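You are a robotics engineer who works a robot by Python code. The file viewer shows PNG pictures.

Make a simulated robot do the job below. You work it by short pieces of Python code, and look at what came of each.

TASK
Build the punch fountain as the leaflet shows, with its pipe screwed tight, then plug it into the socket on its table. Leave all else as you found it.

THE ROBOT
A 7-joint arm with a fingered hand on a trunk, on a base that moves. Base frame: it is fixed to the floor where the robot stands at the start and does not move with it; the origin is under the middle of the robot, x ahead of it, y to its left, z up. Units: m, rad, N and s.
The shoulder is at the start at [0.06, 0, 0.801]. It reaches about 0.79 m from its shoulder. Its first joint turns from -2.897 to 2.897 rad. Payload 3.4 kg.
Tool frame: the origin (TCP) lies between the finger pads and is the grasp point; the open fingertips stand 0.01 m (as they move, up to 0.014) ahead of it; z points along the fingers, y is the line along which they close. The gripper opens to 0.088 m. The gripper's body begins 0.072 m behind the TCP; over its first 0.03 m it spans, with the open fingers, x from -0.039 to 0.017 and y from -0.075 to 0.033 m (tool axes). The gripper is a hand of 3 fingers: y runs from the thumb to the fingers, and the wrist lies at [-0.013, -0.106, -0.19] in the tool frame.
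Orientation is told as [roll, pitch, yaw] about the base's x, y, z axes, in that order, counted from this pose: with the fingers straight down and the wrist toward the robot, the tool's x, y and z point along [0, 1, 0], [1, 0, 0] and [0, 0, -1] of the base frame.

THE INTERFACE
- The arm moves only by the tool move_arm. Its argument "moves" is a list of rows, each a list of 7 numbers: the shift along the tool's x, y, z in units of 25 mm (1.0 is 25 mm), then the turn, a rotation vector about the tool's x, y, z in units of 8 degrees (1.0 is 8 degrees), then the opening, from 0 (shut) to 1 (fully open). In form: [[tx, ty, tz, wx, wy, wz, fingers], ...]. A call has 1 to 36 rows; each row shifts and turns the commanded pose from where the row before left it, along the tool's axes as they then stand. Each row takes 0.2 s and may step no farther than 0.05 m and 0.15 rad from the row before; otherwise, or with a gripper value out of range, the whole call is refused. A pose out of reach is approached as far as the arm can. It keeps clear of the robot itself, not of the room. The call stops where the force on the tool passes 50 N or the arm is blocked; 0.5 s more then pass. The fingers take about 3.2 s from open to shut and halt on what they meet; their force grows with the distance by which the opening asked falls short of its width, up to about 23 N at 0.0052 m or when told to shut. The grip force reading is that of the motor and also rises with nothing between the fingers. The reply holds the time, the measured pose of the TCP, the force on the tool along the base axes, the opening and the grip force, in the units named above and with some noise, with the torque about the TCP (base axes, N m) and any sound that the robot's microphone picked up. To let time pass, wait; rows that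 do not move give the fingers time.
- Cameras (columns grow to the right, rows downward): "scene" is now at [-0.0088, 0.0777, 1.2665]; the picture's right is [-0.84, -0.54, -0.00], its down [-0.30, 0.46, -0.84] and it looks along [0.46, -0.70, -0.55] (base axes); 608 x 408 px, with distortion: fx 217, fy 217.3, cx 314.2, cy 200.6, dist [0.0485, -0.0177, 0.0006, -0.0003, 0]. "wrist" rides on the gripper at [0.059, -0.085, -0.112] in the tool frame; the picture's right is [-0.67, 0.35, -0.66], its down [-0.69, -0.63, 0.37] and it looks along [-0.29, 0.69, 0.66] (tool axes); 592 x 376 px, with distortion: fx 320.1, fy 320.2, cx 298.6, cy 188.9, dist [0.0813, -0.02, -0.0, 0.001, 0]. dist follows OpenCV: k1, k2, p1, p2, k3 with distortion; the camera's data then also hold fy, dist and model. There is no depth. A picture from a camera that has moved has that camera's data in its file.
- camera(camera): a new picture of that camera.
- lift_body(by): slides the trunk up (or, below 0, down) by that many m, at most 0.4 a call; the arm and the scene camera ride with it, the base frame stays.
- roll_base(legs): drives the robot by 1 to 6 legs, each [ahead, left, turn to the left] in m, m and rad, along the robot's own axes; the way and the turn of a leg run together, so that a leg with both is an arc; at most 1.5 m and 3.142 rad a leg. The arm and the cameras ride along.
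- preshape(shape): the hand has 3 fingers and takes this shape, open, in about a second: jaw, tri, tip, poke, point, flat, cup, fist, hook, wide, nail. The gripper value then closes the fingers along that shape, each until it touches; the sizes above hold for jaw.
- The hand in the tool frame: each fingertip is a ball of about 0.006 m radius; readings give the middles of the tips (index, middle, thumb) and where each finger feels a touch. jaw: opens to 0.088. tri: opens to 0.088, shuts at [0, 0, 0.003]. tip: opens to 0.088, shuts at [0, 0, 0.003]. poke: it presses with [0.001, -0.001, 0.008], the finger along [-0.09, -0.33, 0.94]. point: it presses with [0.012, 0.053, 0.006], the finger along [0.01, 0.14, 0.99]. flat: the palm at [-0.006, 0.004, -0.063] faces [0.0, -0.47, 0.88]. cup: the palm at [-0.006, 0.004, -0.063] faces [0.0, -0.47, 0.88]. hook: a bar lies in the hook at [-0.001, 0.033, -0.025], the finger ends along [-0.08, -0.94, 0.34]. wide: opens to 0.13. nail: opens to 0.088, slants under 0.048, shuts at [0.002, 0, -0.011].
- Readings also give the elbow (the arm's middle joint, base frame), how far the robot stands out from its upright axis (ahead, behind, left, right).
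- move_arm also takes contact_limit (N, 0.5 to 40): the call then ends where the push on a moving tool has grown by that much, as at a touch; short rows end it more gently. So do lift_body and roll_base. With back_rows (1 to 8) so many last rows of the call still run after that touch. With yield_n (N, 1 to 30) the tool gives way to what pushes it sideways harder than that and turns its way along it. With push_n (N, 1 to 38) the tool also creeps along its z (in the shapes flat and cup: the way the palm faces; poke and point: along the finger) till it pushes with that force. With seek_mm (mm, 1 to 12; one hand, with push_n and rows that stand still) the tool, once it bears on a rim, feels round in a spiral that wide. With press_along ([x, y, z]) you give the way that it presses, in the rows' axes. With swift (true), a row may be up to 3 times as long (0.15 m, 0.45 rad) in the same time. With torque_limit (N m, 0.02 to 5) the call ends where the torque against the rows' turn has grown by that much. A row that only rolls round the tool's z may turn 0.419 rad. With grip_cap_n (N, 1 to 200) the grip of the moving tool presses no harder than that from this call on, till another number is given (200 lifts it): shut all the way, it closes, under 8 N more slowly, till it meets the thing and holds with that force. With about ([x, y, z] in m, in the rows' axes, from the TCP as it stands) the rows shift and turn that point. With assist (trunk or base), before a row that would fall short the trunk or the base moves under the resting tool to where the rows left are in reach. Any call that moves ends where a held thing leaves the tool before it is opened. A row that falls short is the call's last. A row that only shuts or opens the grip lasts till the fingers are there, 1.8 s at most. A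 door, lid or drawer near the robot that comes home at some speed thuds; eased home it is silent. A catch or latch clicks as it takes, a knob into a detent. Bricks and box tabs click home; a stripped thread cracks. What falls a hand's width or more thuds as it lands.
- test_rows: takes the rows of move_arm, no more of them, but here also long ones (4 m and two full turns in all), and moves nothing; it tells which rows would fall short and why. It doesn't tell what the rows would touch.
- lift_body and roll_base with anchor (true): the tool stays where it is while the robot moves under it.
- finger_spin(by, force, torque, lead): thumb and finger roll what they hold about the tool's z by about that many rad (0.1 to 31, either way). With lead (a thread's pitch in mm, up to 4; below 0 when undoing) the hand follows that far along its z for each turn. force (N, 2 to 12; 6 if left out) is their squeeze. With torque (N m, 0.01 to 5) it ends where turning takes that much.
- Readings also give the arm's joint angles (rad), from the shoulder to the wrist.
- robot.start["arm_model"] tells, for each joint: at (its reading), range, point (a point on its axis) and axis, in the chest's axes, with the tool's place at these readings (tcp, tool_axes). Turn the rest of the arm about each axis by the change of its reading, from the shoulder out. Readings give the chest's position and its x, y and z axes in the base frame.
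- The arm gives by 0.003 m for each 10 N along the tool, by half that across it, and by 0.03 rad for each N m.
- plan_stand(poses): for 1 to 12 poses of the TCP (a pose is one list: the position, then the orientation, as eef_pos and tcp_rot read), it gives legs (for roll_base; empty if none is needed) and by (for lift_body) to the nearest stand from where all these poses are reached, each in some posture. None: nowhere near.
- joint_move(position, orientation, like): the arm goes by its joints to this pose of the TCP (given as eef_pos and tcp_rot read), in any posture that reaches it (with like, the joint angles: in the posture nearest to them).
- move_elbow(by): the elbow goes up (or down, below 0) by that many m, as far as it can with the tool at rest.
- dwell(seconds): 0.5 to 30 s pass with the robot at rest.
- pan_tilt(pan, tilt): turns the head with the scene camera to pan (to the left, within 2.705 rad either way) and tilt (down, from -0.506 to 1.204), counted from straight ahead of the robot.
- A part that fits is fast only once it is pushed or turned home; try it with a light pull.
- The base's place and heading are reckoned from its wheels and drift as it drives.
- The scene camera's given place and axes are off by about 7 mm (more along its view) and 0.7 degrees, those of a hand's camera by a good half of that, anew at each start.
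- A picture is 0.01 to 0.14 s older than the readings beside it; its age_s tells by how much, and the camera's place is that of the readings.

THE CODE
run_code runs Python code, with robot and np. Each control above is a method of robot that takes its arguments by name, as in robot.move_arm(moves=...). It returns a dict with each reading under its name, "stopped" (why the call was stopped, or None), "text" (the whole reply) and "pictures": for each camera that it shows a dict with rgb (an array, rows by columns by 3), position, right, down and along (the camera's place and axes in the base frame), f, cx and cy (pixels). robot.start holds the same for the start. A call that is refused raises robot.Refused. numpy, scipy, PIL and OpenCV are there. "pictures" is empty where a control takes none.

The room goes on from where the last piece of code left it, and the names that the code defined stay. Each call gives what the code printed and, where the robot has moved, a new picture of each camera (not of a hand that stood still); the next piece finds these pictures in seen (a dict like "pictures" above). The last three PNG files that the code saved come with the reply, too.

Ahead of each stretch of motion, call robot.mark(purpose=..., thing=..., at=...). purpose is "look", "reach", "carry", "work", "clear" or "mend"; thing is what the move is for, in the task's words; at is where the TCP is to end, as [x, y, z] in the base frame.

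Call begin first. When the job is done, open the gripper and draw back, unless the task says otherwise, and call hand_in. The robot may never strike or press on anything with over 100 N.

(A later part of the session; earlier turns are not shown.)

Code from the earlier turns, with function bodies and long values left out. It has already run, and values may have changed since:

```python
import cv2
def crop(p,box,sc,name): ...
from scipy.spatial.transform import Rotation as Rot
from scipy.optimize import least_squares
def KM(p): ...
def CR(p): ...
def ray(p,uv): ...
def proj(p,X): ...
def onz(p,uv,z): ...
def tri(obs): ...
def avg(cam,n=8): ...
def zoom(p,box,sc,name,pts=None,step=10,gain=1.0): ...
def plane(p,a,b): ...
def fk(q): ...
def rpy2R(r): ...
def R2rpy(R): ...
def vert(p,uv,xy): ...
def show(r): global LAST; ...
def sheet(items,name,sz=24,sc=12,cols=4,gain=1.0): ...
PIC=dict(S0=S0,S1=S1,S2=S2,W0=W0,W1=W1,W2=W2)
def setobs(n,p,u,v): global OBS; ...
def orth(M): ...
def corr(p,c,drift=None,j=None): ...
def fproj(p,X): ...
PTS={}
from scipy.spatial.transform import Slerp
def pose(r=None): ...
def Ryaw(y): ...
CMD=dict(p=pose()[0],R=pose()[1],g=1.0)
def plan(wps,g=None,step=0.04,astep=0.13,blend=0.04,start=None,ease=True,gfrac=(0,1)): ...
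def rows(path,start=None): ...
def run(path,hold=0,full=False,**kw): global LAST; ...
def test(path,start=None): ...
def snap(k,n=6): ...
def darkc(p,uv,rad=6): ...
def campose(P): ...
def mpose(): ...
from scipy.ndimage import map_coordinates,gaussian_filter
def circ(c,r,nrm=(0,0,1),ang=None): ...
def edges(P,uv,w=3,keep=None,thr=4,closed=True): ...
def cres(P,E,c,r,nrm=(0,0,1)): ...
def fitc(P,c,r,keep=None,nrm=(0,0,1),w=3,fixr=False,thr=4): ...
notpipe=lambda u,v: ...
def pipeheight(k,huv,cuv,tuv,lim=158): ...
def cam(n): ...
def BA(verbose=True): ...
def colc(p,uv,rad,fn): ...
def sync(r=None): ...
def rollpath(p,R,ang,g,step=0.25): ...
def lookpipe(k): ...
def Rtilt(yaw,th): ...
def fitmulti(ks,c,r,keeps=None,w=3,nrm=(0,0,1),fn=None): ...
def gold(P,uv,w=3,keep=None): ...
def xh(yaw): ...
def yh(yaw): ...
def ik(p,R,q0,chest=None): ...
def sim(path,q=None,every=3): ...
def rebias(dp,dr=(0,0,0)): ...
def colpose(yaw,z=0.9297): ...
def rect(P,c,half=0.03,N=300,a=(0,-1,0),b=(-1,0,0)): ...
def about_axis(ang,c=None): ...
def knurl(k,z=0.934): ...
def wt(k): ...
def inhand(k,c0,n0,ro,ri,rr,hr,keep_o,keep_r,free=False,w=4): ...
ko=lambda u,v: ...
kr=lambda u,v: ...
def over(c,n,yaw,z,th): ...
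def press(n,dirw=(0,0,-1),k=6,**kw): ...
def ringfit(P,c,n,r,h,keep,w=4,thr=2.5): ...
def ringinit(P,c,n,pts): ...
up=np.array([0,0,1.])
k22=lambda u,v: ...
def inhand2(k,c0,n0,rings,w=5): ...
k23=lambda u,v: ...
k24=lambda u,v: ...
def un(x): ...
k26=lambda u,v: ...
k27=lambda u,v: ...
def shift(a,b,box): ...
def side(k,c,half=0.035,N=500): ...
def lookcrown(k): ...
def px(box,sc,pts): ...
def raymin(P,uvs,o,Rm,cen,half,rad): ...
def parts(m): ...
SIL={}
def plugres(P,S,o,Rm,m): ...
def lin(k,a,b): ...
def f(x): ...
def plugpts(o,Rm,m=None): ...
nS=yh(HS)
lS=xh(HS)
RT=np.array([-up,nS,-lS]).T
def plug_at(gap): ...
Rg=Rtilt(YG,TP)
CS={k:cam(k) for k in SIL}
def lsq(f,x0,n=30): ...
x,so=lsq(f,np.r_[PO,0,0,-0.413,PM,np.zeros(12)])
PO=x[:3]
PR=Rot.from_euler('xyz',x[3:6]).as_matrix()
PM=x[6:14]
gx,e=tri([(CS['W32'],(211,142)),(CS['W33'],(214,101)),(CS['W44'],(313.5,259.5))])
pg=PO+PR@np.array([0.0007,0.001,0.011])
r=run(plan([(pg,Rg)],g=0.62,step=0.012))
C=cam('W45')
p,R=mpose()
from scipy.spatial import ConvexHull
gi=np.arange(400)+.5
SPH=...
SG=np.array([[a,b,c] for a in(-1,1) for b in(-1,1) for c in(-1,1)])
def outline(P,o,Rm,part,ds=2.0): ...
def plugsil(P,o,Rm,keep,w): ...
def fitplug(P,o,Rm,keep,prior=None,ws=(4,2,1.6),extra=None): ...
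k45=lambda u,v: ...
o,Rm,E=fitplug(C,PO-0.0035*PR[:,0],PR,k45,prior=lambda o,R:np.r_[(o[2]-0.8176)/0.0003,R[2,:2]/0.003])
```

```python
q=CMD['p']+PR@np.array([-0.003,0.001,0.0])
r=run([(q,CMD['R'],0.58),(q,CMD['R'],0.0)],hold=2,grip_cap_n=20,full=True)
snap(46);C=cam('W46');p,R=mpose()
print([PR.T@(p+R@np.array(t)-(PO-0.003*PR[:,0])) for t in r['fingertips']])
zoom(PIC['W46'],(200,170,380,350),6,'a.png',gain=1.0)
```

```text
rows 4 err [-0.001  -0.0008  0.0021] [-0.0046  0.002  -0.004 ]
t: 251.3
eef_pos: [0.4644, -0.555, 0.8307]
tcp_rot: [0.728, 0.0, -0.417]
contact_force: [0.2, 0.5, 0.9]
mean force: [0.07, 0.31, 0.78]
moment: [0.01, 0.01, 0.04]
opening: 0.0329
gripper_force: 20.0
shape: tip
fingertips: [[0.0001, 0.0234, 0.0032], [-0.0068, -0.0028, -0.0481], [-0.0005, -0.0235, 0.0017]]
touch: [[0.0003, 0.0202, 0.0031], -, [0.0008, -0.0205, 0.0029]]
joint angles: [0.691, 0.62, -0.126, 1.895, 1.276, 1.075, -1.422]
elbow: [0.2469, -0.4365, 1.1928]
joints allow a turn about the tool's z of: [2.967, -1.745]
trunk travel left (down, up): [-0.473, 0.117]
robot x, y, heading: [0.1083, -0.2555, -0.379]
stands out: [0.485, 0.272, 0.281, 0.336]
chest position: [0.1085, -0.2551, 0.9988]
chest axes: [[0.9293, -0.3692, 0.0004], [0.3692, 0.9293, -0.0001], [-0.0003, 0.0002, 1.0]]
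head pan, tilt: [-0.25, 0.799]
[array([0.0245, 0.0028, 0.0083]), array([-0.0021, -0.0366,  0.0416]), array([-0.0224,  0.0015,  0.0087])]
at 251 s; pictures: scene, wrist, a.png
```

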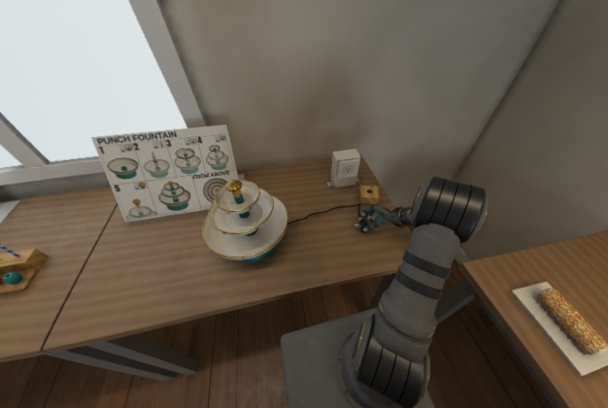

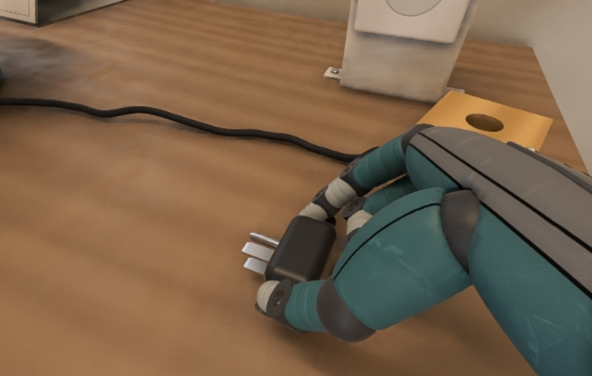

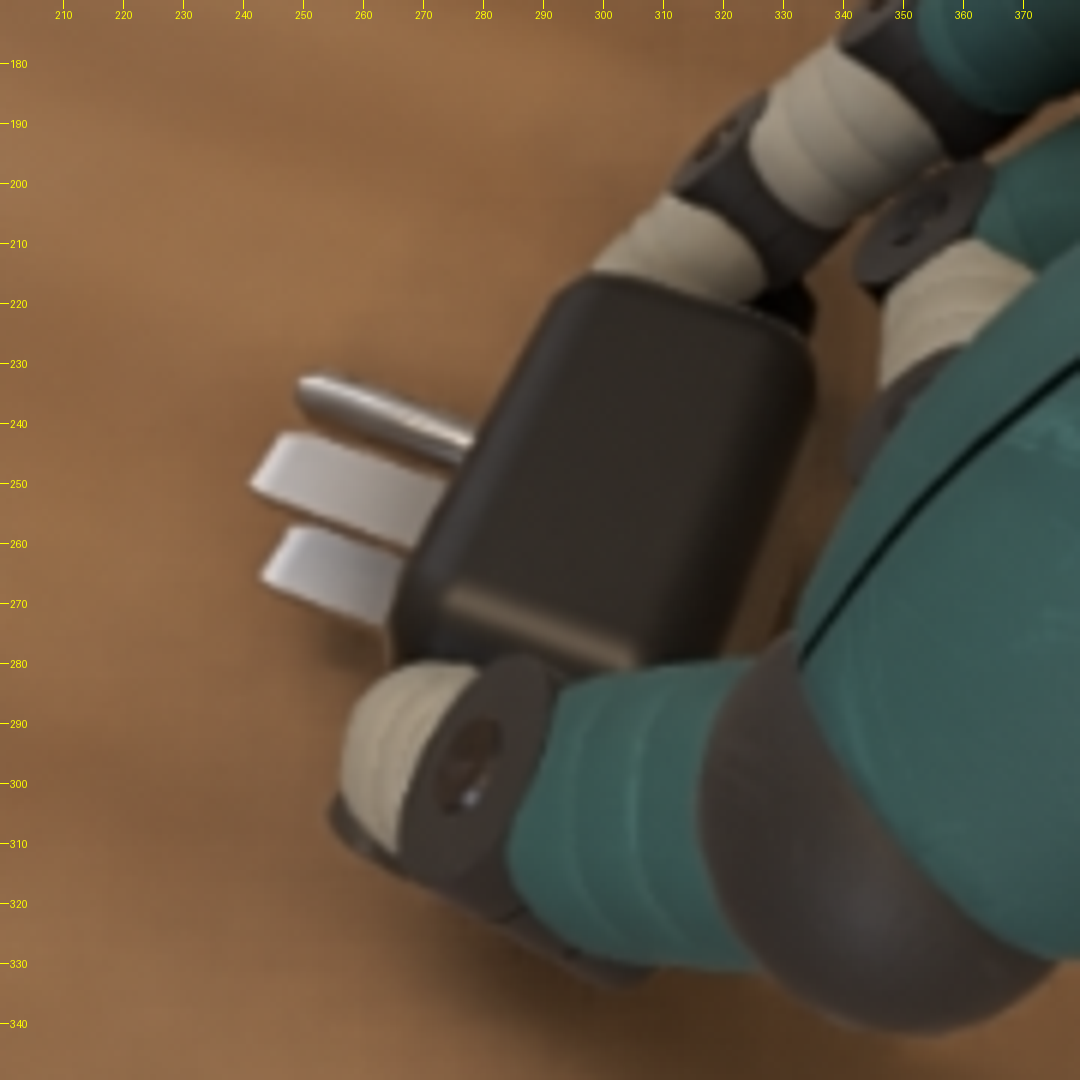

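```python
def parts(m):
    L,T,Wd,rad,bx,bl,gl,bw=m[:8];gr,gxo,sp=m[8:11] if len(m)>8 else (0.002,0.0119,0.00635)
    return dict(body=([0,0,0],[L/2,T/2,Wd/2],rad),bU=([bx,T/2+bl/2,sp],[bw/2,bl/2,0.0004],0.0003),bD=([bx,T/2+bl/2,-sp],[bw/2,bl/2,0.0004],0.0003),g=([bx+gxo,T/2+gl/2-0.002,0],[gr,gl/2+0.002,gr],gr))
SIL45={k:px((200,170),6,v) for k,v in dict(body=[(385,540),(440,435),(495,340),(545,295),(620,306),(772,400),(342,640),(343,760)],bU=[(210,492),(260,466),(380,507),(230,538),(340,574)],bD=[(226,586),(270,559),(240,626),(315,652)],g=[(246,414),(300,410),(400,446),(290,451),(390,484)]).items()}
SIL46={k:px((200,170),6,v) for k,v in dict(body=[(430,520),(490,410),(540,322),(600,272),(680,287),(815,370),(392,620)],bU=[(264,457),(310,434),(430,476),(280,498),(400,541)],bD=[(276,552),(320,528),(290,591),(365,618)],g=[(296,385),(350,381),(450,418),(340,420),(440,457)]).items()}
C45=cam('W45');C46=cam('W46');m0=np.r_[PM[:8],0.002,0.0119,0.00635]
def f2(x):
    m=x[:11];rs=[plugres(corr(CS[k],np.zeros(6),None,np.r_[0,0,0,x[22+3*i:25+3*i]]),SIL[k],np.r_[x[11:13],0.8+m[2]/2],Rot.from_euler('z',x[13]*30).as_matrix(),m)*2 for i,k in enumerate(SIL)]
    rs+=[plugres(C45,SIL45,x[14:17],Rot.from_euler('z',x[17]*30).as_matrix(),m)*2,plugres(C46,SIL46,x[18:21],Rot.from_euler('z',x[21]*30).as_matrix(),m)*2]
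    return np.r_[np.concatenate(rs),(m-m0)/np.r_[[0.003]*9,0.0005,0.0002],(m[0]-0.0402)/0.0005,x[22:]/0.0008,(x[[16,20]]-0.8-m[2]/2)/0.001]
x,so=lsq(f2,np.r_[m0,PO[:2],-0.414/30,PO-0.0035*PR[:,0],-0.414/30,PO-0.003*PR[:,0],-0.42/30,np.zeros(12)]);print(x[:11],x[11:22],x[[13,17,21]]*30,np.abs(so.fun).max(),np.sqrt(np.mean(so.fun**2)))
PM=x[:11];p,R=campose(PIC['W46']);oip=R.T@(x[18:21]-p);Rip=R.T@Rot.from_euler('z',x[21]*30).as_matrix();print('in hand',oip,Rip)
SC0=(PTS['sL']+PTS['sR'])/2+up*PM[4];print(SC0,PTS['gnd']+up*(PM[4]+PM[9]))
Rt=RT@Rip.T;qt=plug_at(0.034)-Rt@oip
mid=Slerp([0,1],Rot.from_matrix([CMD['R'],Rt]))
p0=CMD['p'].copy()
path=plan([(p0+[0,0,0.04],mid(0.05).as_matrix()),(np.r_[(p0*0.7+qt*0.3)[:2],0.91],mid(0.6).as_matrix()),(qt-0.03*nS+0.01*lS+[0,0,0.003],Rt),(qt,Rt)],blend=0.03,step=0.02,astep=0.12)
sim(path+plan([(plug_at(-0.012)-Rt@oip,Rt)],start=(qt,Rt)));test(path)
HB=np.array([[x_,y_,z_] for x_ in(-0.039,0.02) for y_ in(-0.075,0.035) for z_ in(-0.072,-0.102)]+[[x_,0.052,z_] for x_ in(-0.024,0.01) for z_ in(-0.02,-0.05)])
print('lowest',[round((a[0]+HB@a[1].T)[:,2].min(),3) for a in path]);print('cord span',[round(np.linalg.norm(a[0]+a[1]@(oip+Rip[:,0]*0.034)-[0.622,-0.296,0.81]),3) for a in path])
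```

```text
[ 0.0401  0.0239  0.0358  0.0066 -0.0036  0.0162  0.0202  0.0064  0.0017  0.0116  0.0064] [ 0.4662 -0.557  -0.0138  0.4632 -0.5572  0.8171 -0.0138  0.4645 -0.5586  0.8173 -0.0145] [-0.4139 -0.4133 -0.4335] 6.5419985121615785 0.833581128974282
in hand [-0.0095  0.0006  0.006 ] [[-0.0101  0.7442  0.6679]
 [ 0.9999  0.0154 -0.002 ]
 [-0.0118  0.6678 -0.7442]]
[ 0.6631 -0.654   0.9007] [ 0.663  -0.654   0.9005]
0 [ 0.69  0.6  -0.13  1.9   1.26  1.08 -1.39] e 0.0000 elbow [ 0.25 -0.43  1.19] wrist [ 0.31 -0.64  0.97]
3 [ 0.66  0.54 -0.16  1.86  1.21  1.12 -1.09] e 0.0000 elbow [ 0.24 -0.42  1.21] wrist [ 0.32 -0.64  1.  ]
6 [ 0.63  0.56 -0.19  1.81  1.19  1.15 -0.7 ] e 0.0000 elbow [ 0.25 -0.42  1.2 ] wrist [ 0.33 -0.65  1.01]
9 [ 0.6   0.58 -0.22  1.76  1.18  1.18 -0.31] e 0.0000 elbow [ 0.25 -0.42  1.2 ] wrist [ 0.33 -0.66  1.01]
12 [ 0.56  0.61 -0.24  1.71  1.19  1.2   0.06] e 0.0000 elbow [ 0.26 -0.42  1.19] wrist [ 0.34 -0.67  1.01]
15 [ 0.52  0.69 -0.25  1.58  1.2   1.22  0.47] e 0.0000 elbow [ 0.28 -0.43  1.18] wrist [ 0.37 -0.68  1.01]
18 [ 0.49  0.78 -0.25  1.44  1.23  1.24  0.88] e 0.0000 elbow [ 0.29 -0.44  1.16] wrist [ 0.4  -0.69  1.01]
21 [ 0.48  0.92 -0.25  1.2   1.24  1.26  1.13] e 0.0000 elbow [ 0.31 -0.45  1.13] wrist [ 0.44 -0.71  1.01]
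24 [ 0.48  1.09 -0.25  0.88  1.23  1.29  1.29] e 0.0000 elbow [ 0.32 -0.47  1.09] wrist [ 0.47 -0.73  1.  ]
25 [ 0.48  1.16 -0.25  0.76  1.23  1.3   1.34] e 0.0000 elbow [ 0.32 -0.47  1.07] wrist [ 0.48 -0.73  1.  ]
every row is in reach
fingertips at the last pose, as now bent (base frame): [[0.622, -0.647, 0.877], [0.572, -0.662, 0.903], [0.62, -0.647, 0.923]]
lowest [np.float64(0.833), np.float64(0.846), np.float64(0.861), np.float64(0.861), np.float64(0.86), np.float64(0.858), np.float64(0.857), np.float64(0.857), np.float64(0.856), np.float64(0.856), np.float64(0.855), np.float64(0.854), np.float64(0.854), np.float64(0.854), np.float64(0.854), np.float64(0.852), np.float64(0.851), np.float64(0.85), np.float64(0.851), np.float64(0.851), np.float64(0.85), np.float64(0.849), np.float64(0.848)]
cord span [np.float64(0.304), np.float64(0.305), np.float64(0.308), np.float64(0.31), np.float64(0.312), np.float64(0.313), np.float64(0.315), np.float64(0.316), np.float64(0.317), np.float64(0.318), np.float64(0.318), np.float64(0.318), np.float64(0.318), np.float64(0.319), np.float64(0.319), np.float64(0.32), np.float64(0.32), np.float64(0.322), np.float64(0.323), np.float64(0.324), np.float64(0.332), np.float64(0.34), np.float64(0.345)]
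at 251 s; pictures: scene, wrist
```

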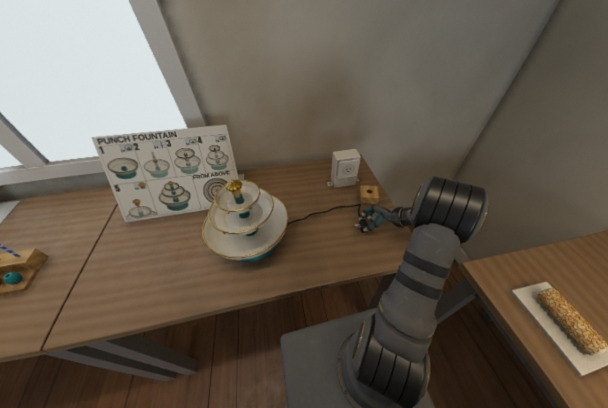

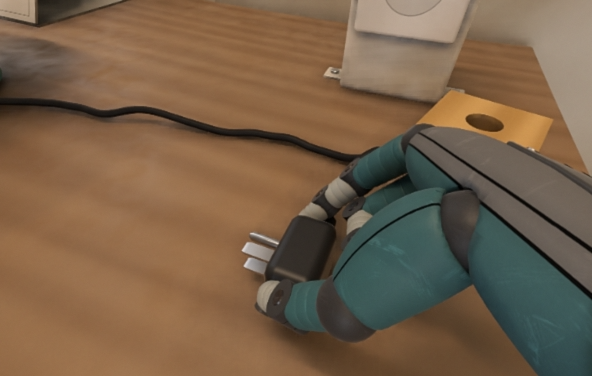

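```python
robot.mark(purpose='carry',thing='plug',at=(plug_at(0)-Rt@oip).tolist())
r=run(path,full=True)
snap(47);C=cam('W47');p,R=mpose();print(p-CMD['p'])
zoom(PIC['W47'],(0,0,592,376),2,'a.png',step=40)
zoom(PIC['W47'],(180,170,360,330),6.5,'b.png',gain=1.1,pts=np.vstack(list(SIL46.values())+[fproj(C,PTS[n]) for n in('gnd','sL','sR')]))
zoom(PIC['S47'],(270,130,420,260),7,'c.png',gain=1.3)
```

```text
rows 23 err [-0.0021 -0.0002  0.0006] [0.0047 0.0022 0.0042]
t: 256.5
eef_pos: [0.6173, -0.6473, 0.9019]
tcp_rot: [2.747, 1.558, 0.045]
contact_force: [-0.5, 1.1, -0.3]
moment: [0.03, 0.08, 0.03]
opening: 0.0325
gripper_force: 19.8
shape: tip
fingertips: [[-0.001, 0.0229, 0.0024], [-0.007, -0.0018, -0.0481], [-0.0005, -0.0235, 0.0017]]
touch: [[-0.0009, 0.0196, 0.0033], -, [-0.0002, -0.0203, 0.0024]]
joint angles: [0.497, 0.951, -0.234, 1.141, 1.222, 1.271, 1.159]
elbow: [0.3047, -0.4609, 1.1237]
joints allow a turn about the tool's z of: [0.524, -2.967]
trunk travel left (down, up): [-0.473, 0.117]
robot x, y, heading: [0.1083, -0.2555, -0.379]
stands out: [0.629, 0.272, 0.281, 0.36]
chest position: [0.1088, -0.2553, 0.9988]
chest axes: [[0.9293, -0.3692, 0.0001], [0.3692, 0.9293, 0.0], [-0.0001, 0.0, 1.0]]
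head pan, tilt: [-0.25, 0.799]
[-0.0039  0.0011 -0.0005]
at 256 s; pictures: scene, wrist, a.png, b.png, c.png
```

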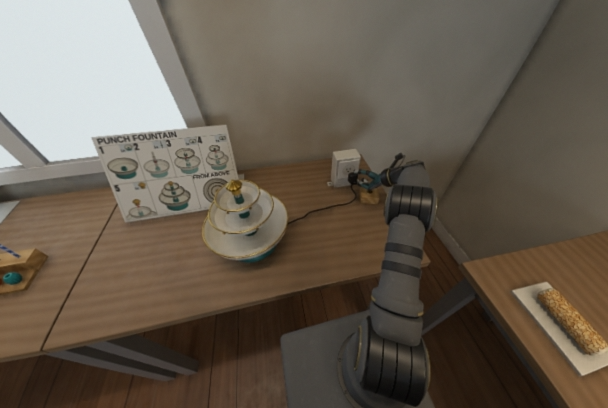

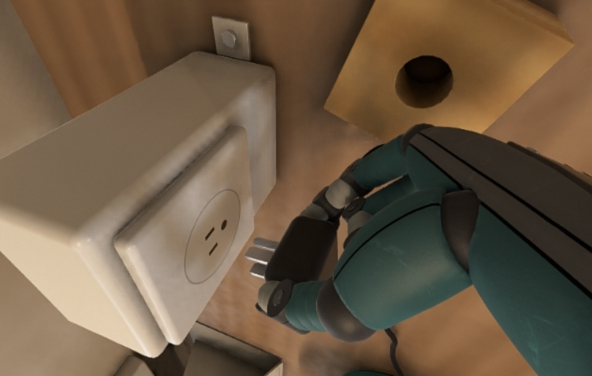

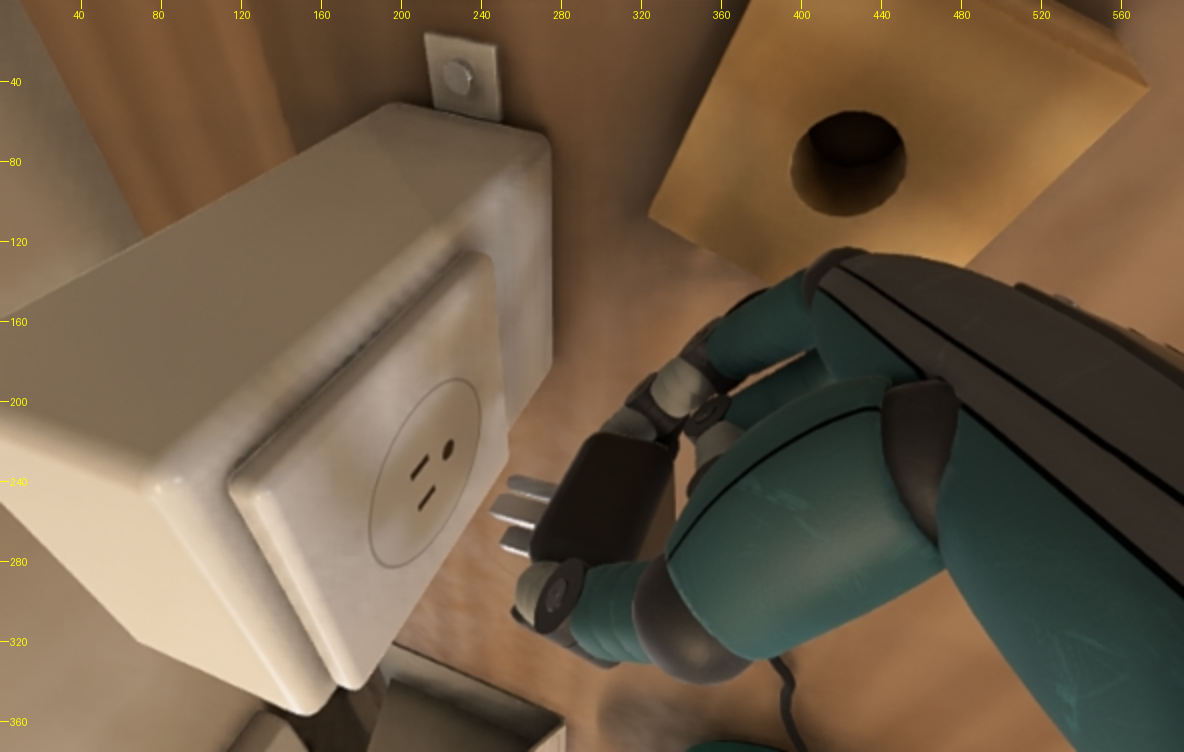

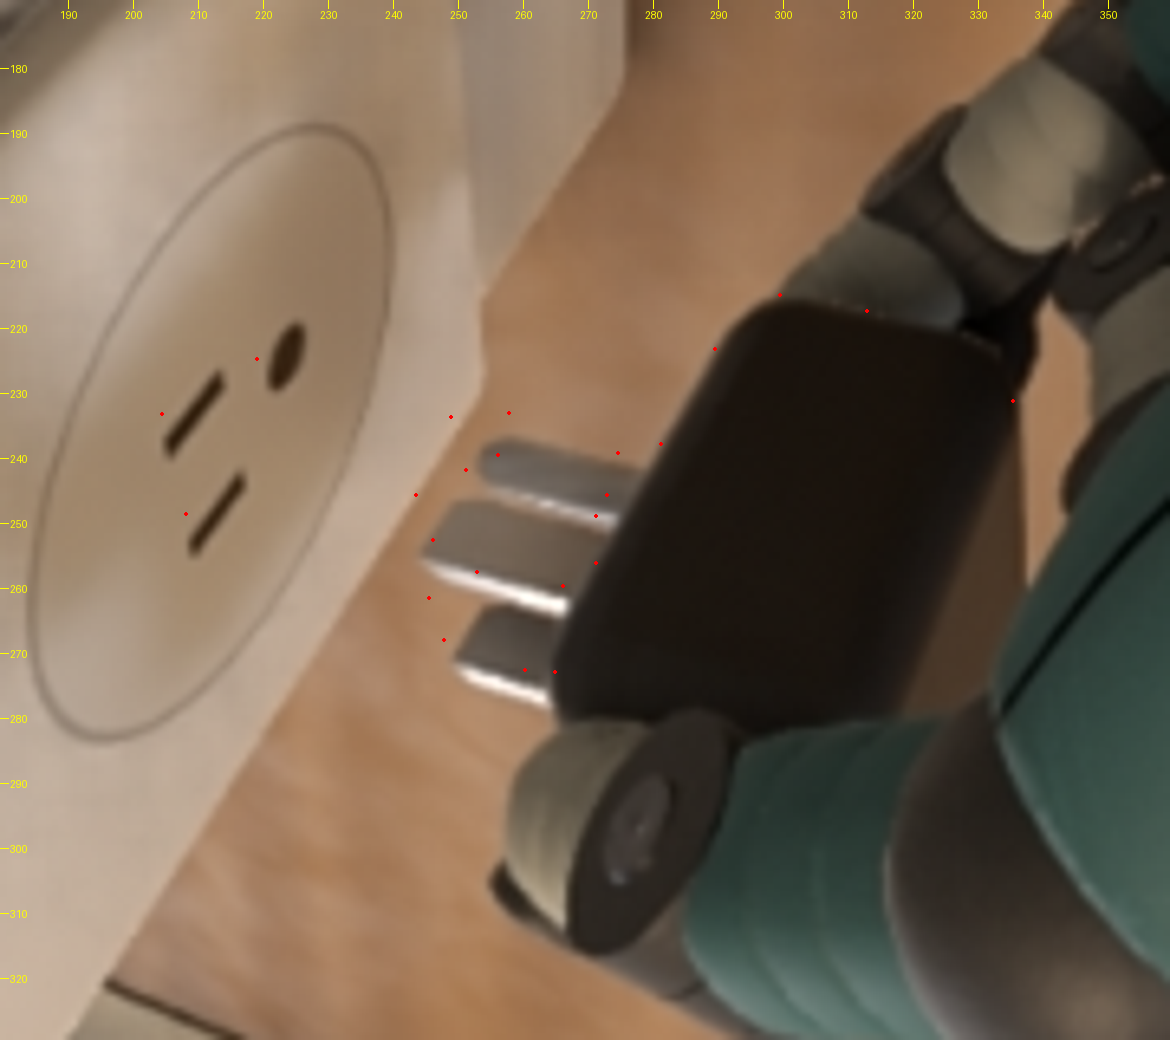

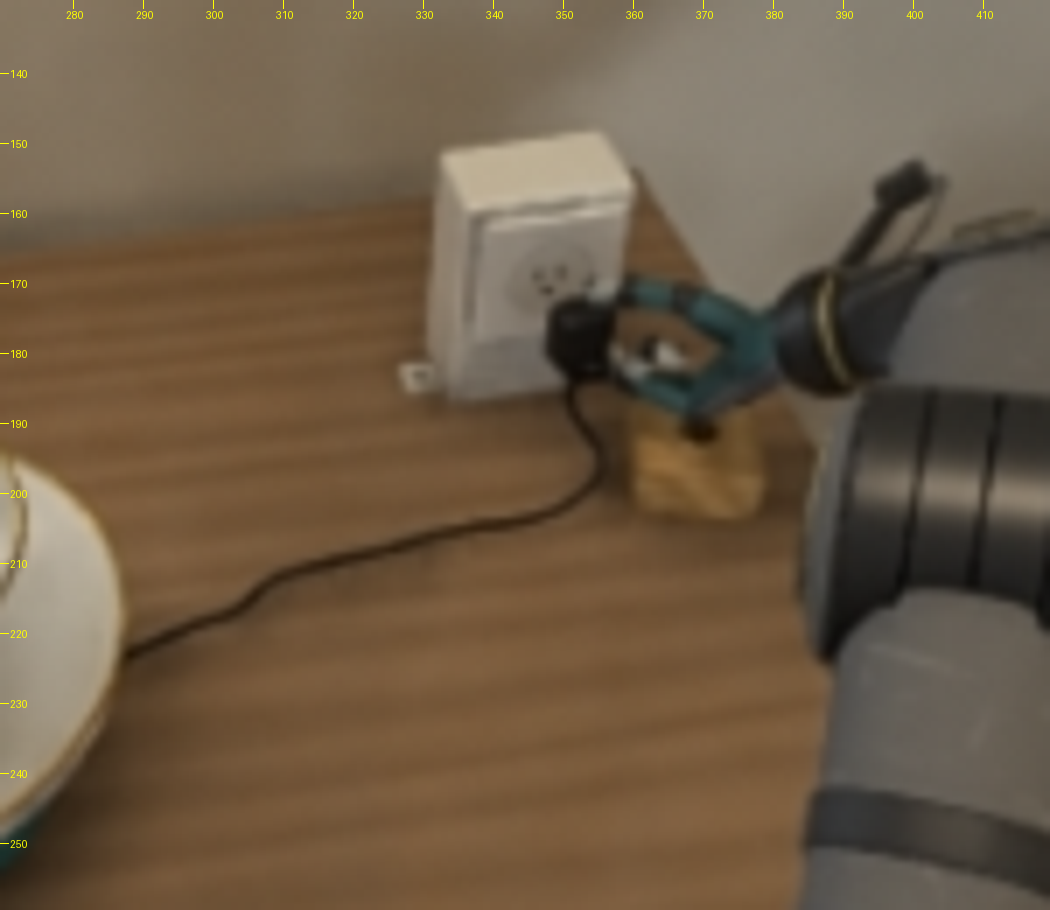

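```python
def darkline(P,uv,w=3,keep=None):
    g_=-np.asarray(P['rgb'],float).mean(2)
    t=np.roll(uv,-1,0)-np.roll(uv,1,0);t/=np.linalg.norm(t,axis=1)[:,None];n=np.c_[t[:,1],-t[:,0]];out=[];ss=np.arange(-w,w+.01,0.05)
    for q,m in zip(uv,n):
        if not(w+2<q[0]<g_.shape[1]-w-3 and w+2<q[1]<g_.shape[0]-w-3) or (keep and not keep(*q)):continue
        f=lambda o:map_coordinates(g_,[q[1]+(ss+o)*m[1],q[0]+(ss+o)*m[0]],order=1)
        g=gaussian_filter(f(0)-0.5*(f(1.7)+f(-1.7)),8);i=g.argmax()
        if g[i]>3 and 2<i<len(ss)-3: out.append(q+ss[i]*m)
    return np.array(out)
def sockfit(k,P=None,d0=np.zeros(3),holes=('gnd','sL','sR'),keep=None,rr=None):
    P=P or cam(k);d=d0.copy();rad=rr or 0.0255;dz=0
    for it in range(3):
        Hs=[darkc(P,fproj(P,PTS[n]+d),8 if k not in('W3',) else 6) for n in holes]
        E=darkline(P,fproj(P,circ(RC0+d,rad,nS)),4 if it==0 else 2,keep)
        def g(x): return np.r_[np.ravel([fproj(P,PTS[n]+x[:3])-h for n,h in zip(holes,Hs)])*3,cres(P,E,RC0+x[:3]+[0,0,x[4]],x[3],nS)*2,x[:3]/0.002,((x[3]-rr)/1e-5,x[4]/1e-5) if rr else x[:3]/0.0001]
        x,so=lsq(g,np.r_[d,rad,dz]);d=x[:3];rad=x[3];dz=x[4]
    print(k,'socket shift',d,'ring %.5f dz %.5f'%(rad,dz),len(E),so.fun[:2*len(holes)].round(1));return d,rad,np.vstack([E]+Hs)
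RC0=SC0.copy()
rs=[sockfit(k)[1] for k in('W3','W4','W32','W44')]
RR=np.mean(rs)
d47,_,E=sockfit('W47',d0=np.array([-0.002,0.001,0]),rr=RR)
SIL47={k:px((180,170),6.5,v) for k,v in dict(body=[(585,570),(660,445),(715,355),(775,301),(860,310),(551,680)],bU=[(436,524),(490,502),(590,526),(450,582),(540,609)],bD=[(468,635),(520,606),(475,689),(530,705)],g=[(475,460),(540,443),(620,462),(530,504),(590,521)]).items()}
TCH=np.array([[0.0001,0.0203,0.003],[0.0,-0.0203,0.0023]]);TCHp=(TCH-oip)@Rip
def plug_inhand(k,S,o,Rm,sig=0.0007,tch=TCH):
    P=wt(k)
    def g(x):
        o2=o+x[:3];R2=Rot.from_rotvec(x[3:]*30).as_matrix()@Rm
        return np.r_[plugres(P,S,o2,R2,PM)*2,((tch-o2)@R2-TCHp).ravel()/sig]
    x,so=lsq(g,np.zeros(6));o2=o+x[:3];R2=Rot.from_rotvec(x[3:]*30).as_matrix()@Rm
    print('in hand',o2,'turned (plug axes, deg)',np.degrees(Rm.T@x[3:]*30),so.fun.round(1),'sd',np.sqrt(np.diag(np.linalg.inv(so.jac.T@so.jac)))*[1,1,1,1.7,1.7,1.7]);return o2,R2
o2,R2=plug_inhand('W47',SIL47,oip,Rip,tch=TCH+[-0.0005,-0.0002,0])
def report(k,o,Rm,d):
    p,R=campose(PIC[k]);O=p+R@o;Q=R@Rm
    print('rot err (c,p,s deg)',np.degrees(Rot.from_matrix(RT.T@Q).as_rotvec()),'centre',RT.T@(O-SC0-d)*1000,'tips',RT.T@(O+Q[:,1]*(PM[1]/2+0.018)-SC0-d)*1000)
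report('W47',o2,R2,d47)
zoom(PIC['W47'],(180,170,360,330),6.5,'a.png',gain=1.1,pts=np.vstack([E]+[outline(wt('W47'),o2,R2,v)[0] for v in parts(PM).values()]))
```

```text
W3 socket shift [-0. -0. -0.] ring 0.02457 dz -0.00042 90 [-0.2 -0.4  0.1 -0.3 -0.1 -0.1]
W4 socket shift [0. 0. 0.] ring 0.02470 dz -0.00032 90 [ 0.1  0.1 -0.1  0.1 -0.1  0. ]
W32 socket shift [-0.     -0.0001  0.    ] ring 0.02462 dz -0.00031 90 [ 0.1 -0.2  0.  -0.1 -0.2  0.2]
W44 socket shift [0. 0. 0.] ring 0.02462 dz -0.00030 78 [-0.   0.1  0.2 -0.   0.1  0. ]
W47 socket shift [-0.0026  0.0005 -0.0009] ring 0.02463 dz -0.00000 90 [ 1.  -0.6  0.8 -1.1  1.  -1.9]
in hand [-0.0103  0.0002  0.0044] turned (plug axes, deg) [-8.8692  0.3759  0.0572] [ 1.8  0.3 -1.2 -0.1  0.2 -0.7  0.5  1.7  1.9  1.3  2.2 -0.2  2.3  2.2  2.3  0.   4.2  4.2  1.1  1.7  0.3  0.   0.1  0.3  0.  -0.6] sd [0.2186 0.3492 0.4231 0.9637 0.5505 0.877 ]
rot err (c,p,s deg) [-8.8846  0.669  -0.032 ] centre [ -0.8682 -49.1349   0.6338] tips [ -0.8786 -19.5236  -3.995 ]
at 256 s; pictures: a.png
```

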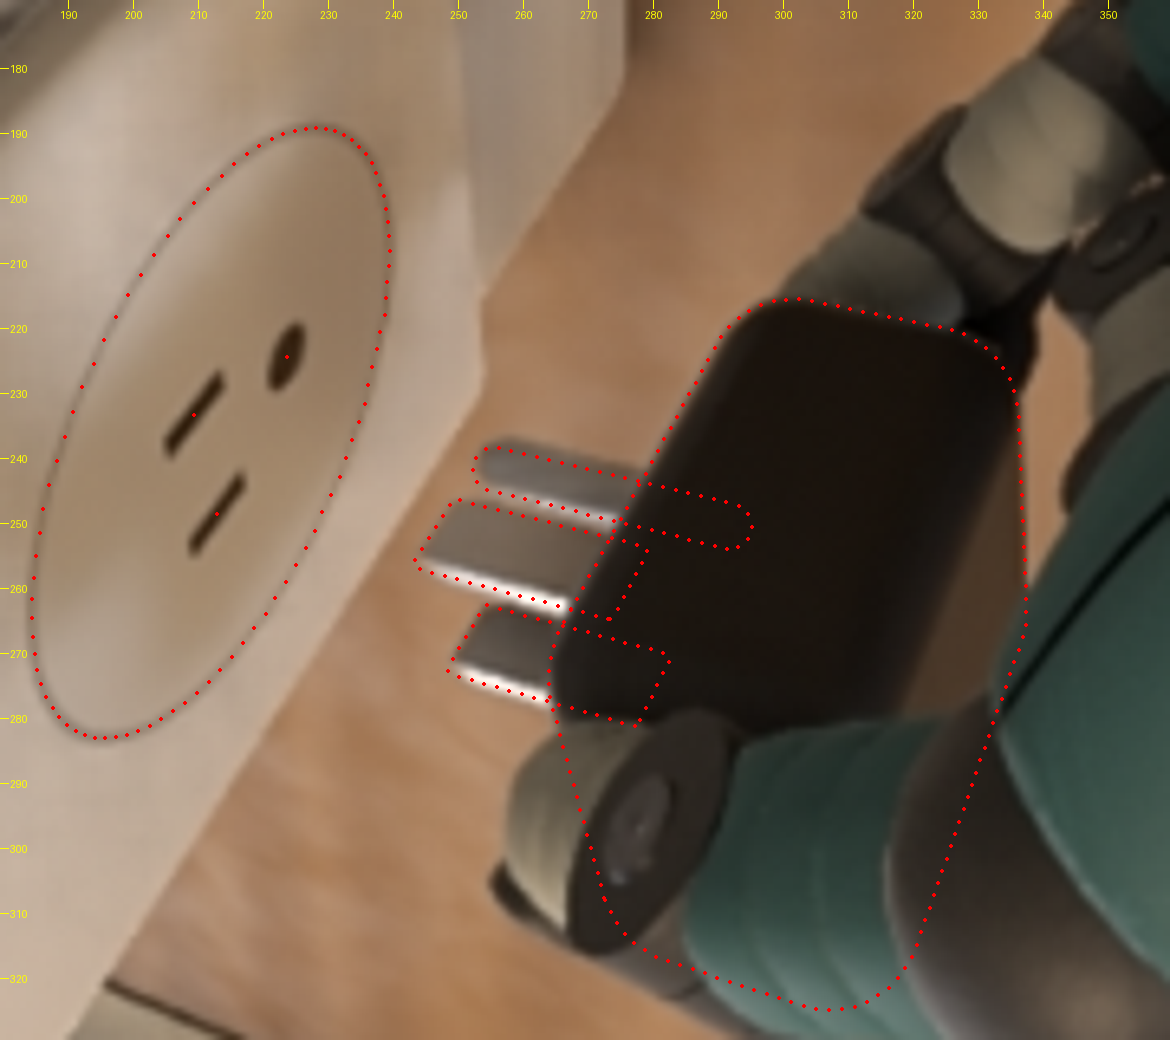

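```python
RC0=SC0-[0,0,0.0003]
def correction(k,o,Rm,d,gap,off=(0,0,0)):
    p,R=campose(PIC[k]);Rn=RT@Rm.T;pn=plug_at(gap)+d+RT@np.array(off)-Rn@o
    return CMD['p']+(pn-p),Rn@R.T@CMD['R']
q,Rq=correction('W47',o2,R2,d47,0.0245)
r=run(plan([(q,Rq)],step=0.008,astep=0.07));print(r['touch'])
snap(48)
d48,_,E=sockfit('W48',d0=np.array([-0.0015,0,-0.0005]),rr=RR,keep=lambda u,v:u<235 or v<218,holes=('gnd','sR','sL'))
zoom(PIC['W48'],(200,190,350,310),8,'a.png',gain=1.3,pts=np.vstack([E]+list(SIL47.values())))
```

```text
rows 5 err [-0.0007  0.     -0.0011] [0.0053 0.004  0.0012]
{'stopped': None, 't': 257.9, 'eef_pos': [0.6288, -0.6514, 0.8995], 'tcp_rot': [1.708, 1.558, -1.152], 'contact_force': [0.4, -0.2, -0.6], 'moment': [0.01, 0.0, 0.04], 'opening': 0.0319, 'gripper_force': 20.3, 'joint angles': [0.452, 0.873, -0.232, 1.281, 1.286, 1.098, 1.183]}
[[-0.0013, 0.0203, 0.0031], None, [-0.0005, -0.02, 0.0012]]
W48 socket shift [-0.0008  0.      0.0001] ring 0.02463 dz -0.00000 58 [ 0.6 -0.2  0.1 -0.5  0.6 -0.1]
at 258 s; pictures: scene, wrist, a.png
```

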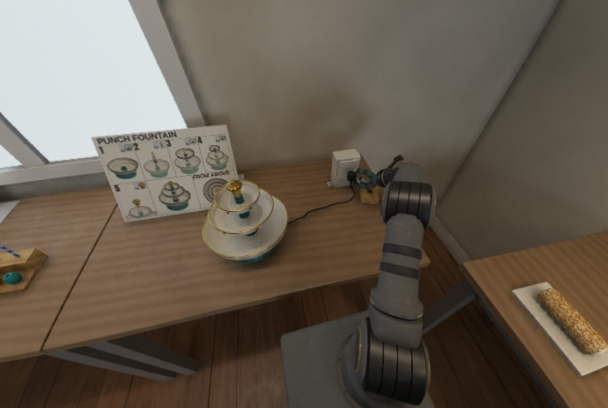

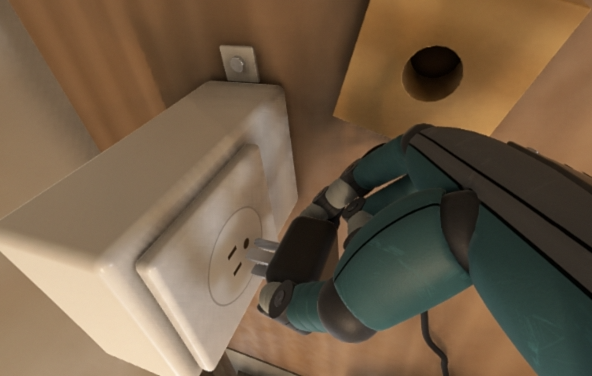

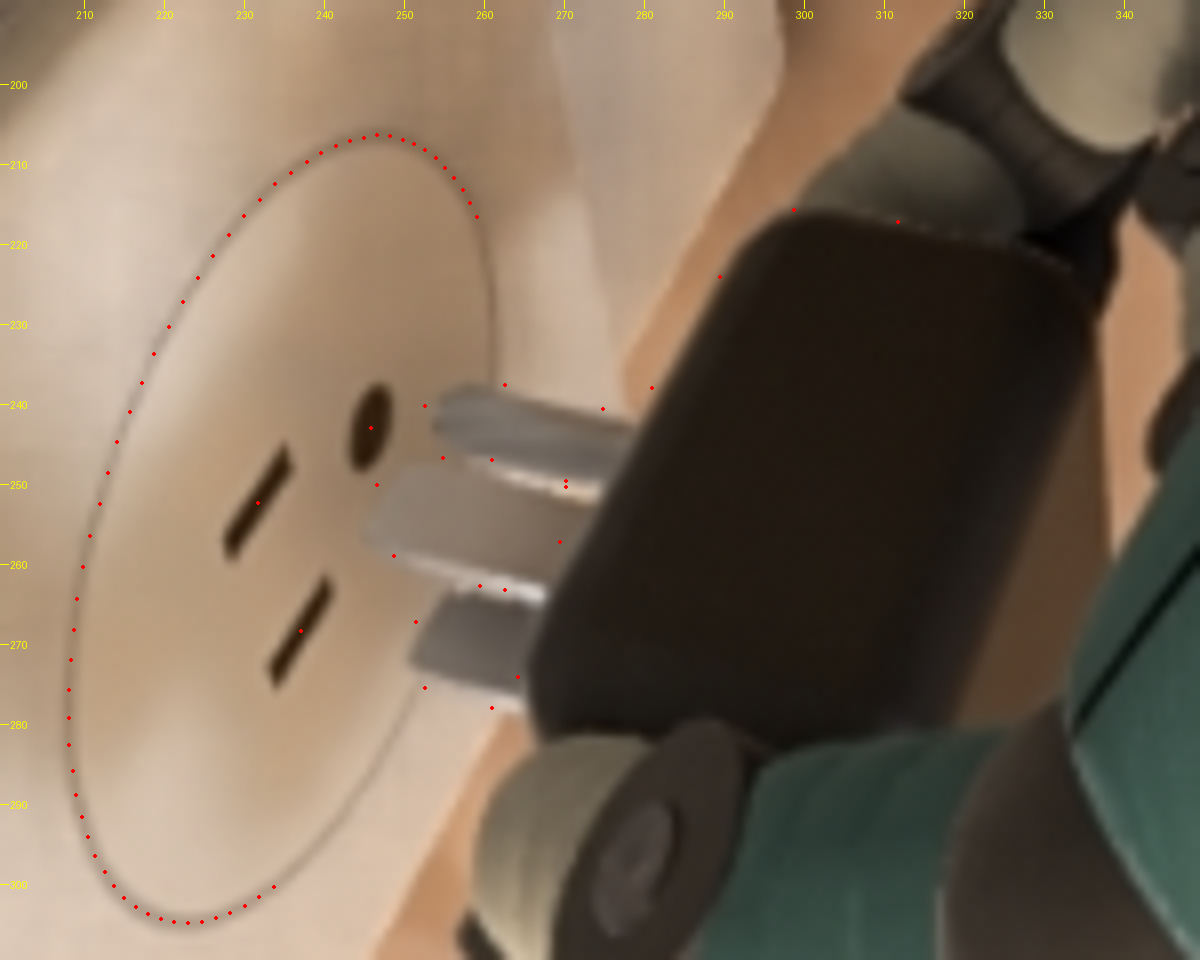

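```python
SIL48={k:px((200,190),8,v) for k,v in dict(body=[(565,565),(660,392),(725,272),(800,211),(900,221),(527,670),(1103,420)],bU=[(378,503),(430,468),(540,490),(400,556),(500,585)],bD=[(428,625),(480,592),(440,677),(500,695)],g=[(430,422),(520,395),(600,416),(490,468),(570,489)]).items()}
o3,R3=plug_inhand('W48',SIL48,o2,R2,tch=TCH+[-0.0008,0,-0.0003])
report('W48',o3,R3,d48)
P=wt('W48');p,R=campose(PIC['W48'])
def tipsend(o,Rm,k,d):
    p,R=campose(PIC[k]);out=[]
    for t in([PM[4],PM[1]/2+PM[5],PM[10]],[PM[4],PM[1]/2+PM[5],-PM[10]],[PM[4]+PM[9],PM[1]/2+PM[6],0]):
        X=p+R@(o+Rm@np.array(t));out+=[X,X+nS*((SC0+d-X)@nS)]
    return fproj(cam(k),np.array(out))
zoom(PIC['W48'],(215,220,295,295),14,'a.png',gain=1.4,pts=np.vstack([tipsend(o3,R3,'W48',d48)]+[outline(P,o3,R3,v)[0] for v in parts(PM).values()]))
```

```text
in hand [-0.0108  0.0006  0.0043] turned (plug axes, deg) [-0.4265 -1.4105  0.1323] [ 0.7 -0.1 -0.5 -0.2  0.1 -0.4 -0.2  0.5 -0.9  0.2  0.1  0.8 -0.4  0.3 -0.8 -0.4  0.3  2.4  1.8  3.4  3.8  0.3 -0.2 -0.1  0.3 -0.   0.6] sd [0.1948 0.307  0.3672 0.6801 0.5482 0.6709]
rot err (c,p,s deg) [-0.3533 -1.4555 -0.1723] centre [  2.5677 -35.497   -0.2163] tips [ 2.6601 -5.5268 -0.3999]
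at 258 s; pictures: a.png
```

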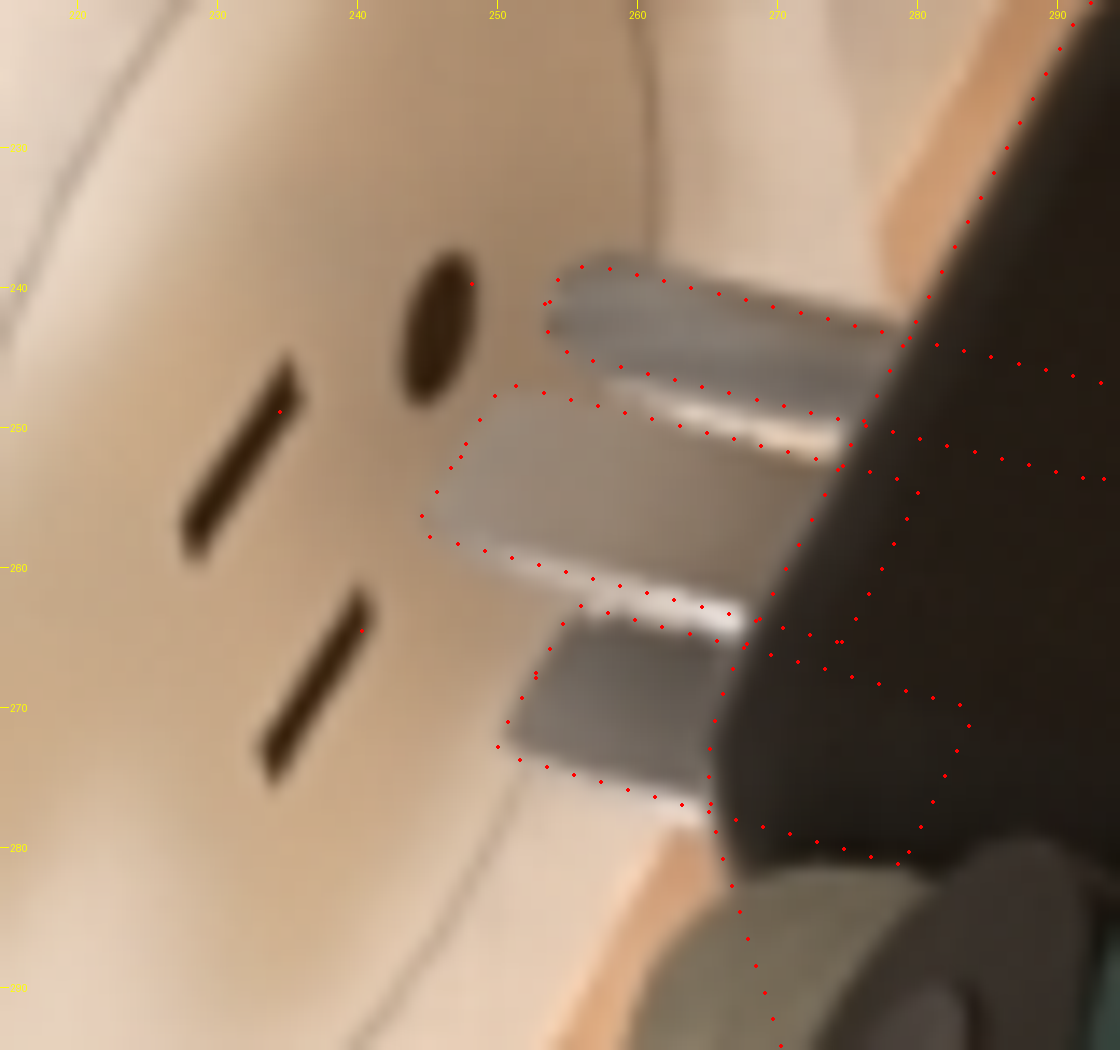

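```python
def nudge(dc,dp,ds,rv=(0,0,0),o=None):
    o=o3 if o is None else o;Z=Rot.from_rotvec(RT@np.radians(rv)).as_matrix();O=CMD['p']+CMD['R']@o
    return O+RT@np.array([dc,dp,ds])*1e-3-Z@CMD['R']@o,Z@CMD['R']
r=run(plan([nudge(-2.3,2.0,0.5,(0.3,0.7,0))],step=0.002,ease=False),contact_limit=3);print(r['touch'])
def lookplug(k,holes=('sR',)):
    snap(k,10);K='W%d'%k
    print('plug image shift',shift('W48',K,(283,212,322,250)),shift('W48',K,(256,236,282,279)))
    d,_,E=sockfit(K,d0=np.array([-0.0008,0,0]),rr=RR,keep=lambda u,v:u<236 or v<222 or v>290,holes=holes)
    report(K,o3,R3,d)
    zoom(PIC[K],(205,195,305,310),9,'a.png',gain=1.4,pts=np.vstack([E,tipsend(o3,R3,K,d)]+[outline(wt(K),o3,R3,parts(PM)['body'])[0]]))
    return d
d49=lookplug(49)
```

```text
rows 2 err [ 0.0004 -0.0015 -0.0014] [ 0.0022  0.0038 -0.0015]
{'stopped': None, 't': 258.7, 'eef_pos': [0.6315, -0.6542, 0.9013], 'tcp_rot': [2.522, 1.56, -0.346], 'contact_force': [-1.4, -1.1, -0.9], 'moment': [0.01, 0.04, 0.05], 'opening': 0.0319, 'gripper_force': 20.0, 'joint angles': [0.454, 0.874, -0.23, 1.274, 1.29, 1.098, 1.197]}
[[-0.0021, 0.0197, 0.0032], None, [-0.0001, -0.02, 0.0016]]
plug image shift (0.989, array([-0.0111, -0.1331], dtype=float32)) (0.983, array([0.3217, 0.012 ], dtype=float32))
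W49 socket shift [-0.0017  0.0007 -0.0003] ring 0.02463 dz -0.00000 65 [-0.1 -0.4]
rot err (c,p,s deg) [-0.0248 -0.7883 -0.1036] centre [  0.3443 -32.9294   0.0514] tips [ 0.3986 -2.9585  0.0388]
at 259 s; pictures: scene, wrist, a.png
```

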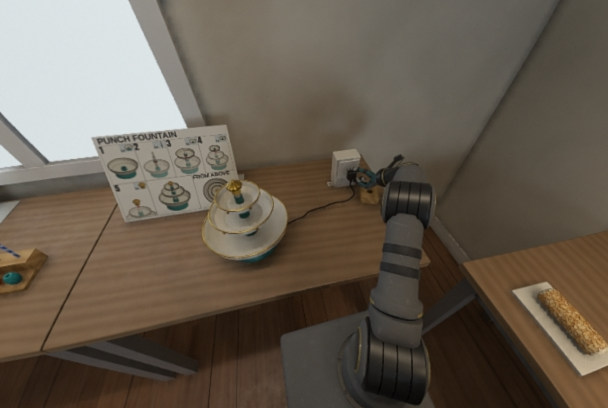

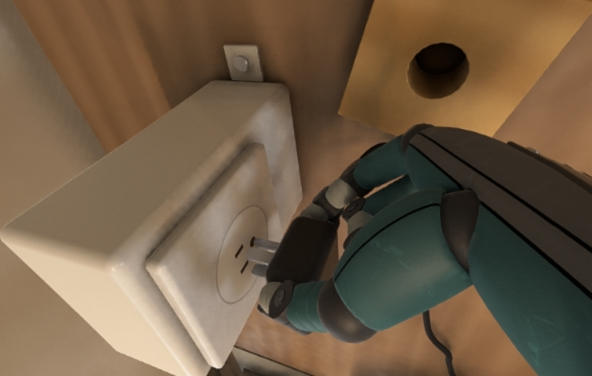

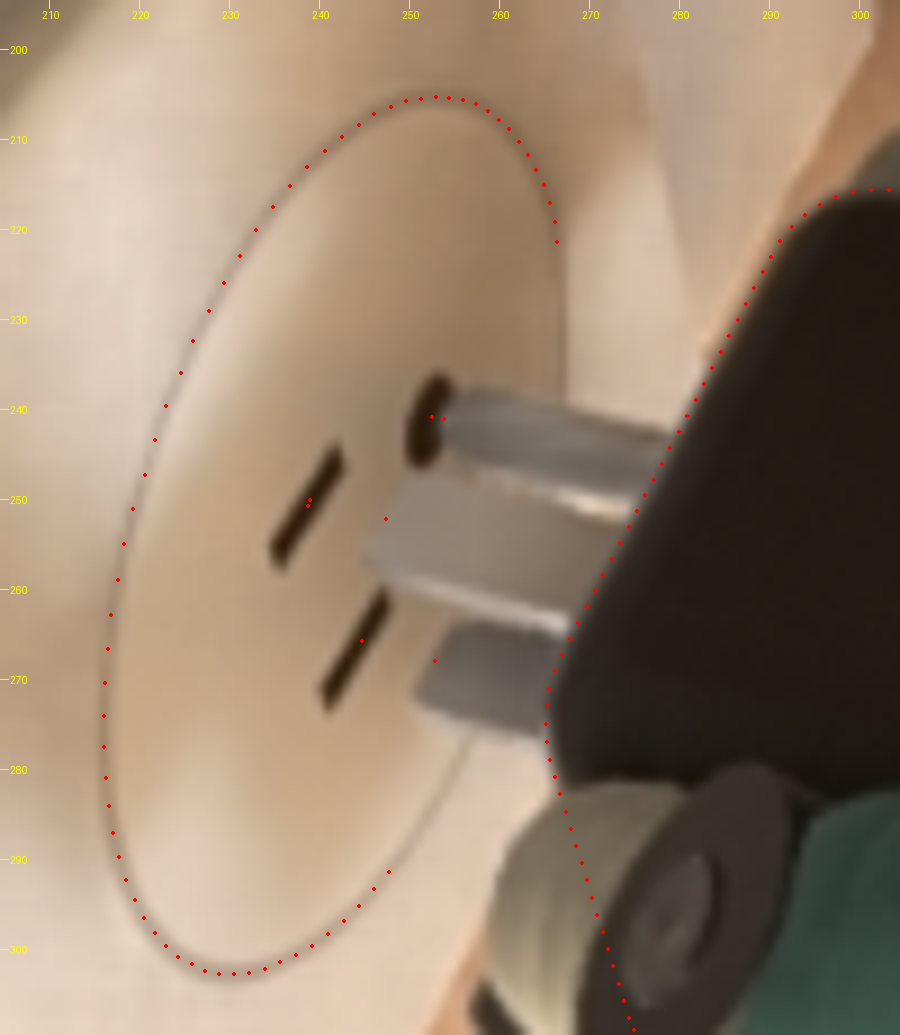

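```python
robot.mark(purpose='work',thing='plug',at=(CMD['p']+0.021*nS).tolist())
PL0=dict(CMD)
r=run(plan([nudge(0,23,0)],step=0.0013,ease=False),contact_limit=4,grip_cap_n=23,full=True)
d50=lookplug(50,holes=())
```

```text
rows 18 err [-0.0135  0.0045 -0.0016] [ 0.0035  0.0065 -0.0005]
t: 261.3
eef_pos: [0.6388, -0.6572, 0.9011]
tcp_rot: [2.56, 1.563, -0.307]
contact_force: [0.4, 0.9, -2.3]
moment: [0.03, 0.07, 0.06]
opening: 0.0317
gripper_force: 23.1
shape: tip
fingertips: [[-0.001, 0.0229, 0.0024], [-0.007, -0.0018, -0.0481], [-0.0022, -0.0229, 0.0017]]
touch: [[-0.0014, 0.0211, 0.0028], -, [-0.0021, -0.0197, 0.0024]]
joint angles: [0.45, 0.906, -0.23, 1.218, 1.283, 1.1, 1.23]
elbow: [0.3108, -0.4504, 1.1337]
joints allow a turn about the tool's z of: [0.524, -3.142]
trunk travel left (down, up): [-0.473, 0.117]
robot x, y, heading: [0.1084, -0.2555, -0.379]
stands out: [0.653, 0.272, 0.281, 0.333]
chest position: [0.1083, -0.2558, 0.9996]
chest axes: [[0.9294, -0.3692, -0.0003], [0.3692, 0.9294, 0.0], [0.0003, -0.0001, 1.0]]
head pan, tilt: [-0.25, 0.799]
stopped in row 11: the force on the tool changed by as much as was asked; the commanded pose now lies on the row's line, as far along as the tool got
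plug image shift (0.972, array([ 1.2377, -0.0173], dtype=float32)) (0.878, array([2.3217, 0.5621], dtype=float32))
W50 socket shift [-0.0012  0.     -0.0003] ring 0.02463 dz -0.00000 53 []
rot err (c,p,s deg) [ 0.0642 -0.8278 -0.2345] centre [  0.4626 -23.4514  -0.521 ] tips [ 0.585   6.5192 -0.4865]
at 261 s; pictures: scene, wrist, a.png
```

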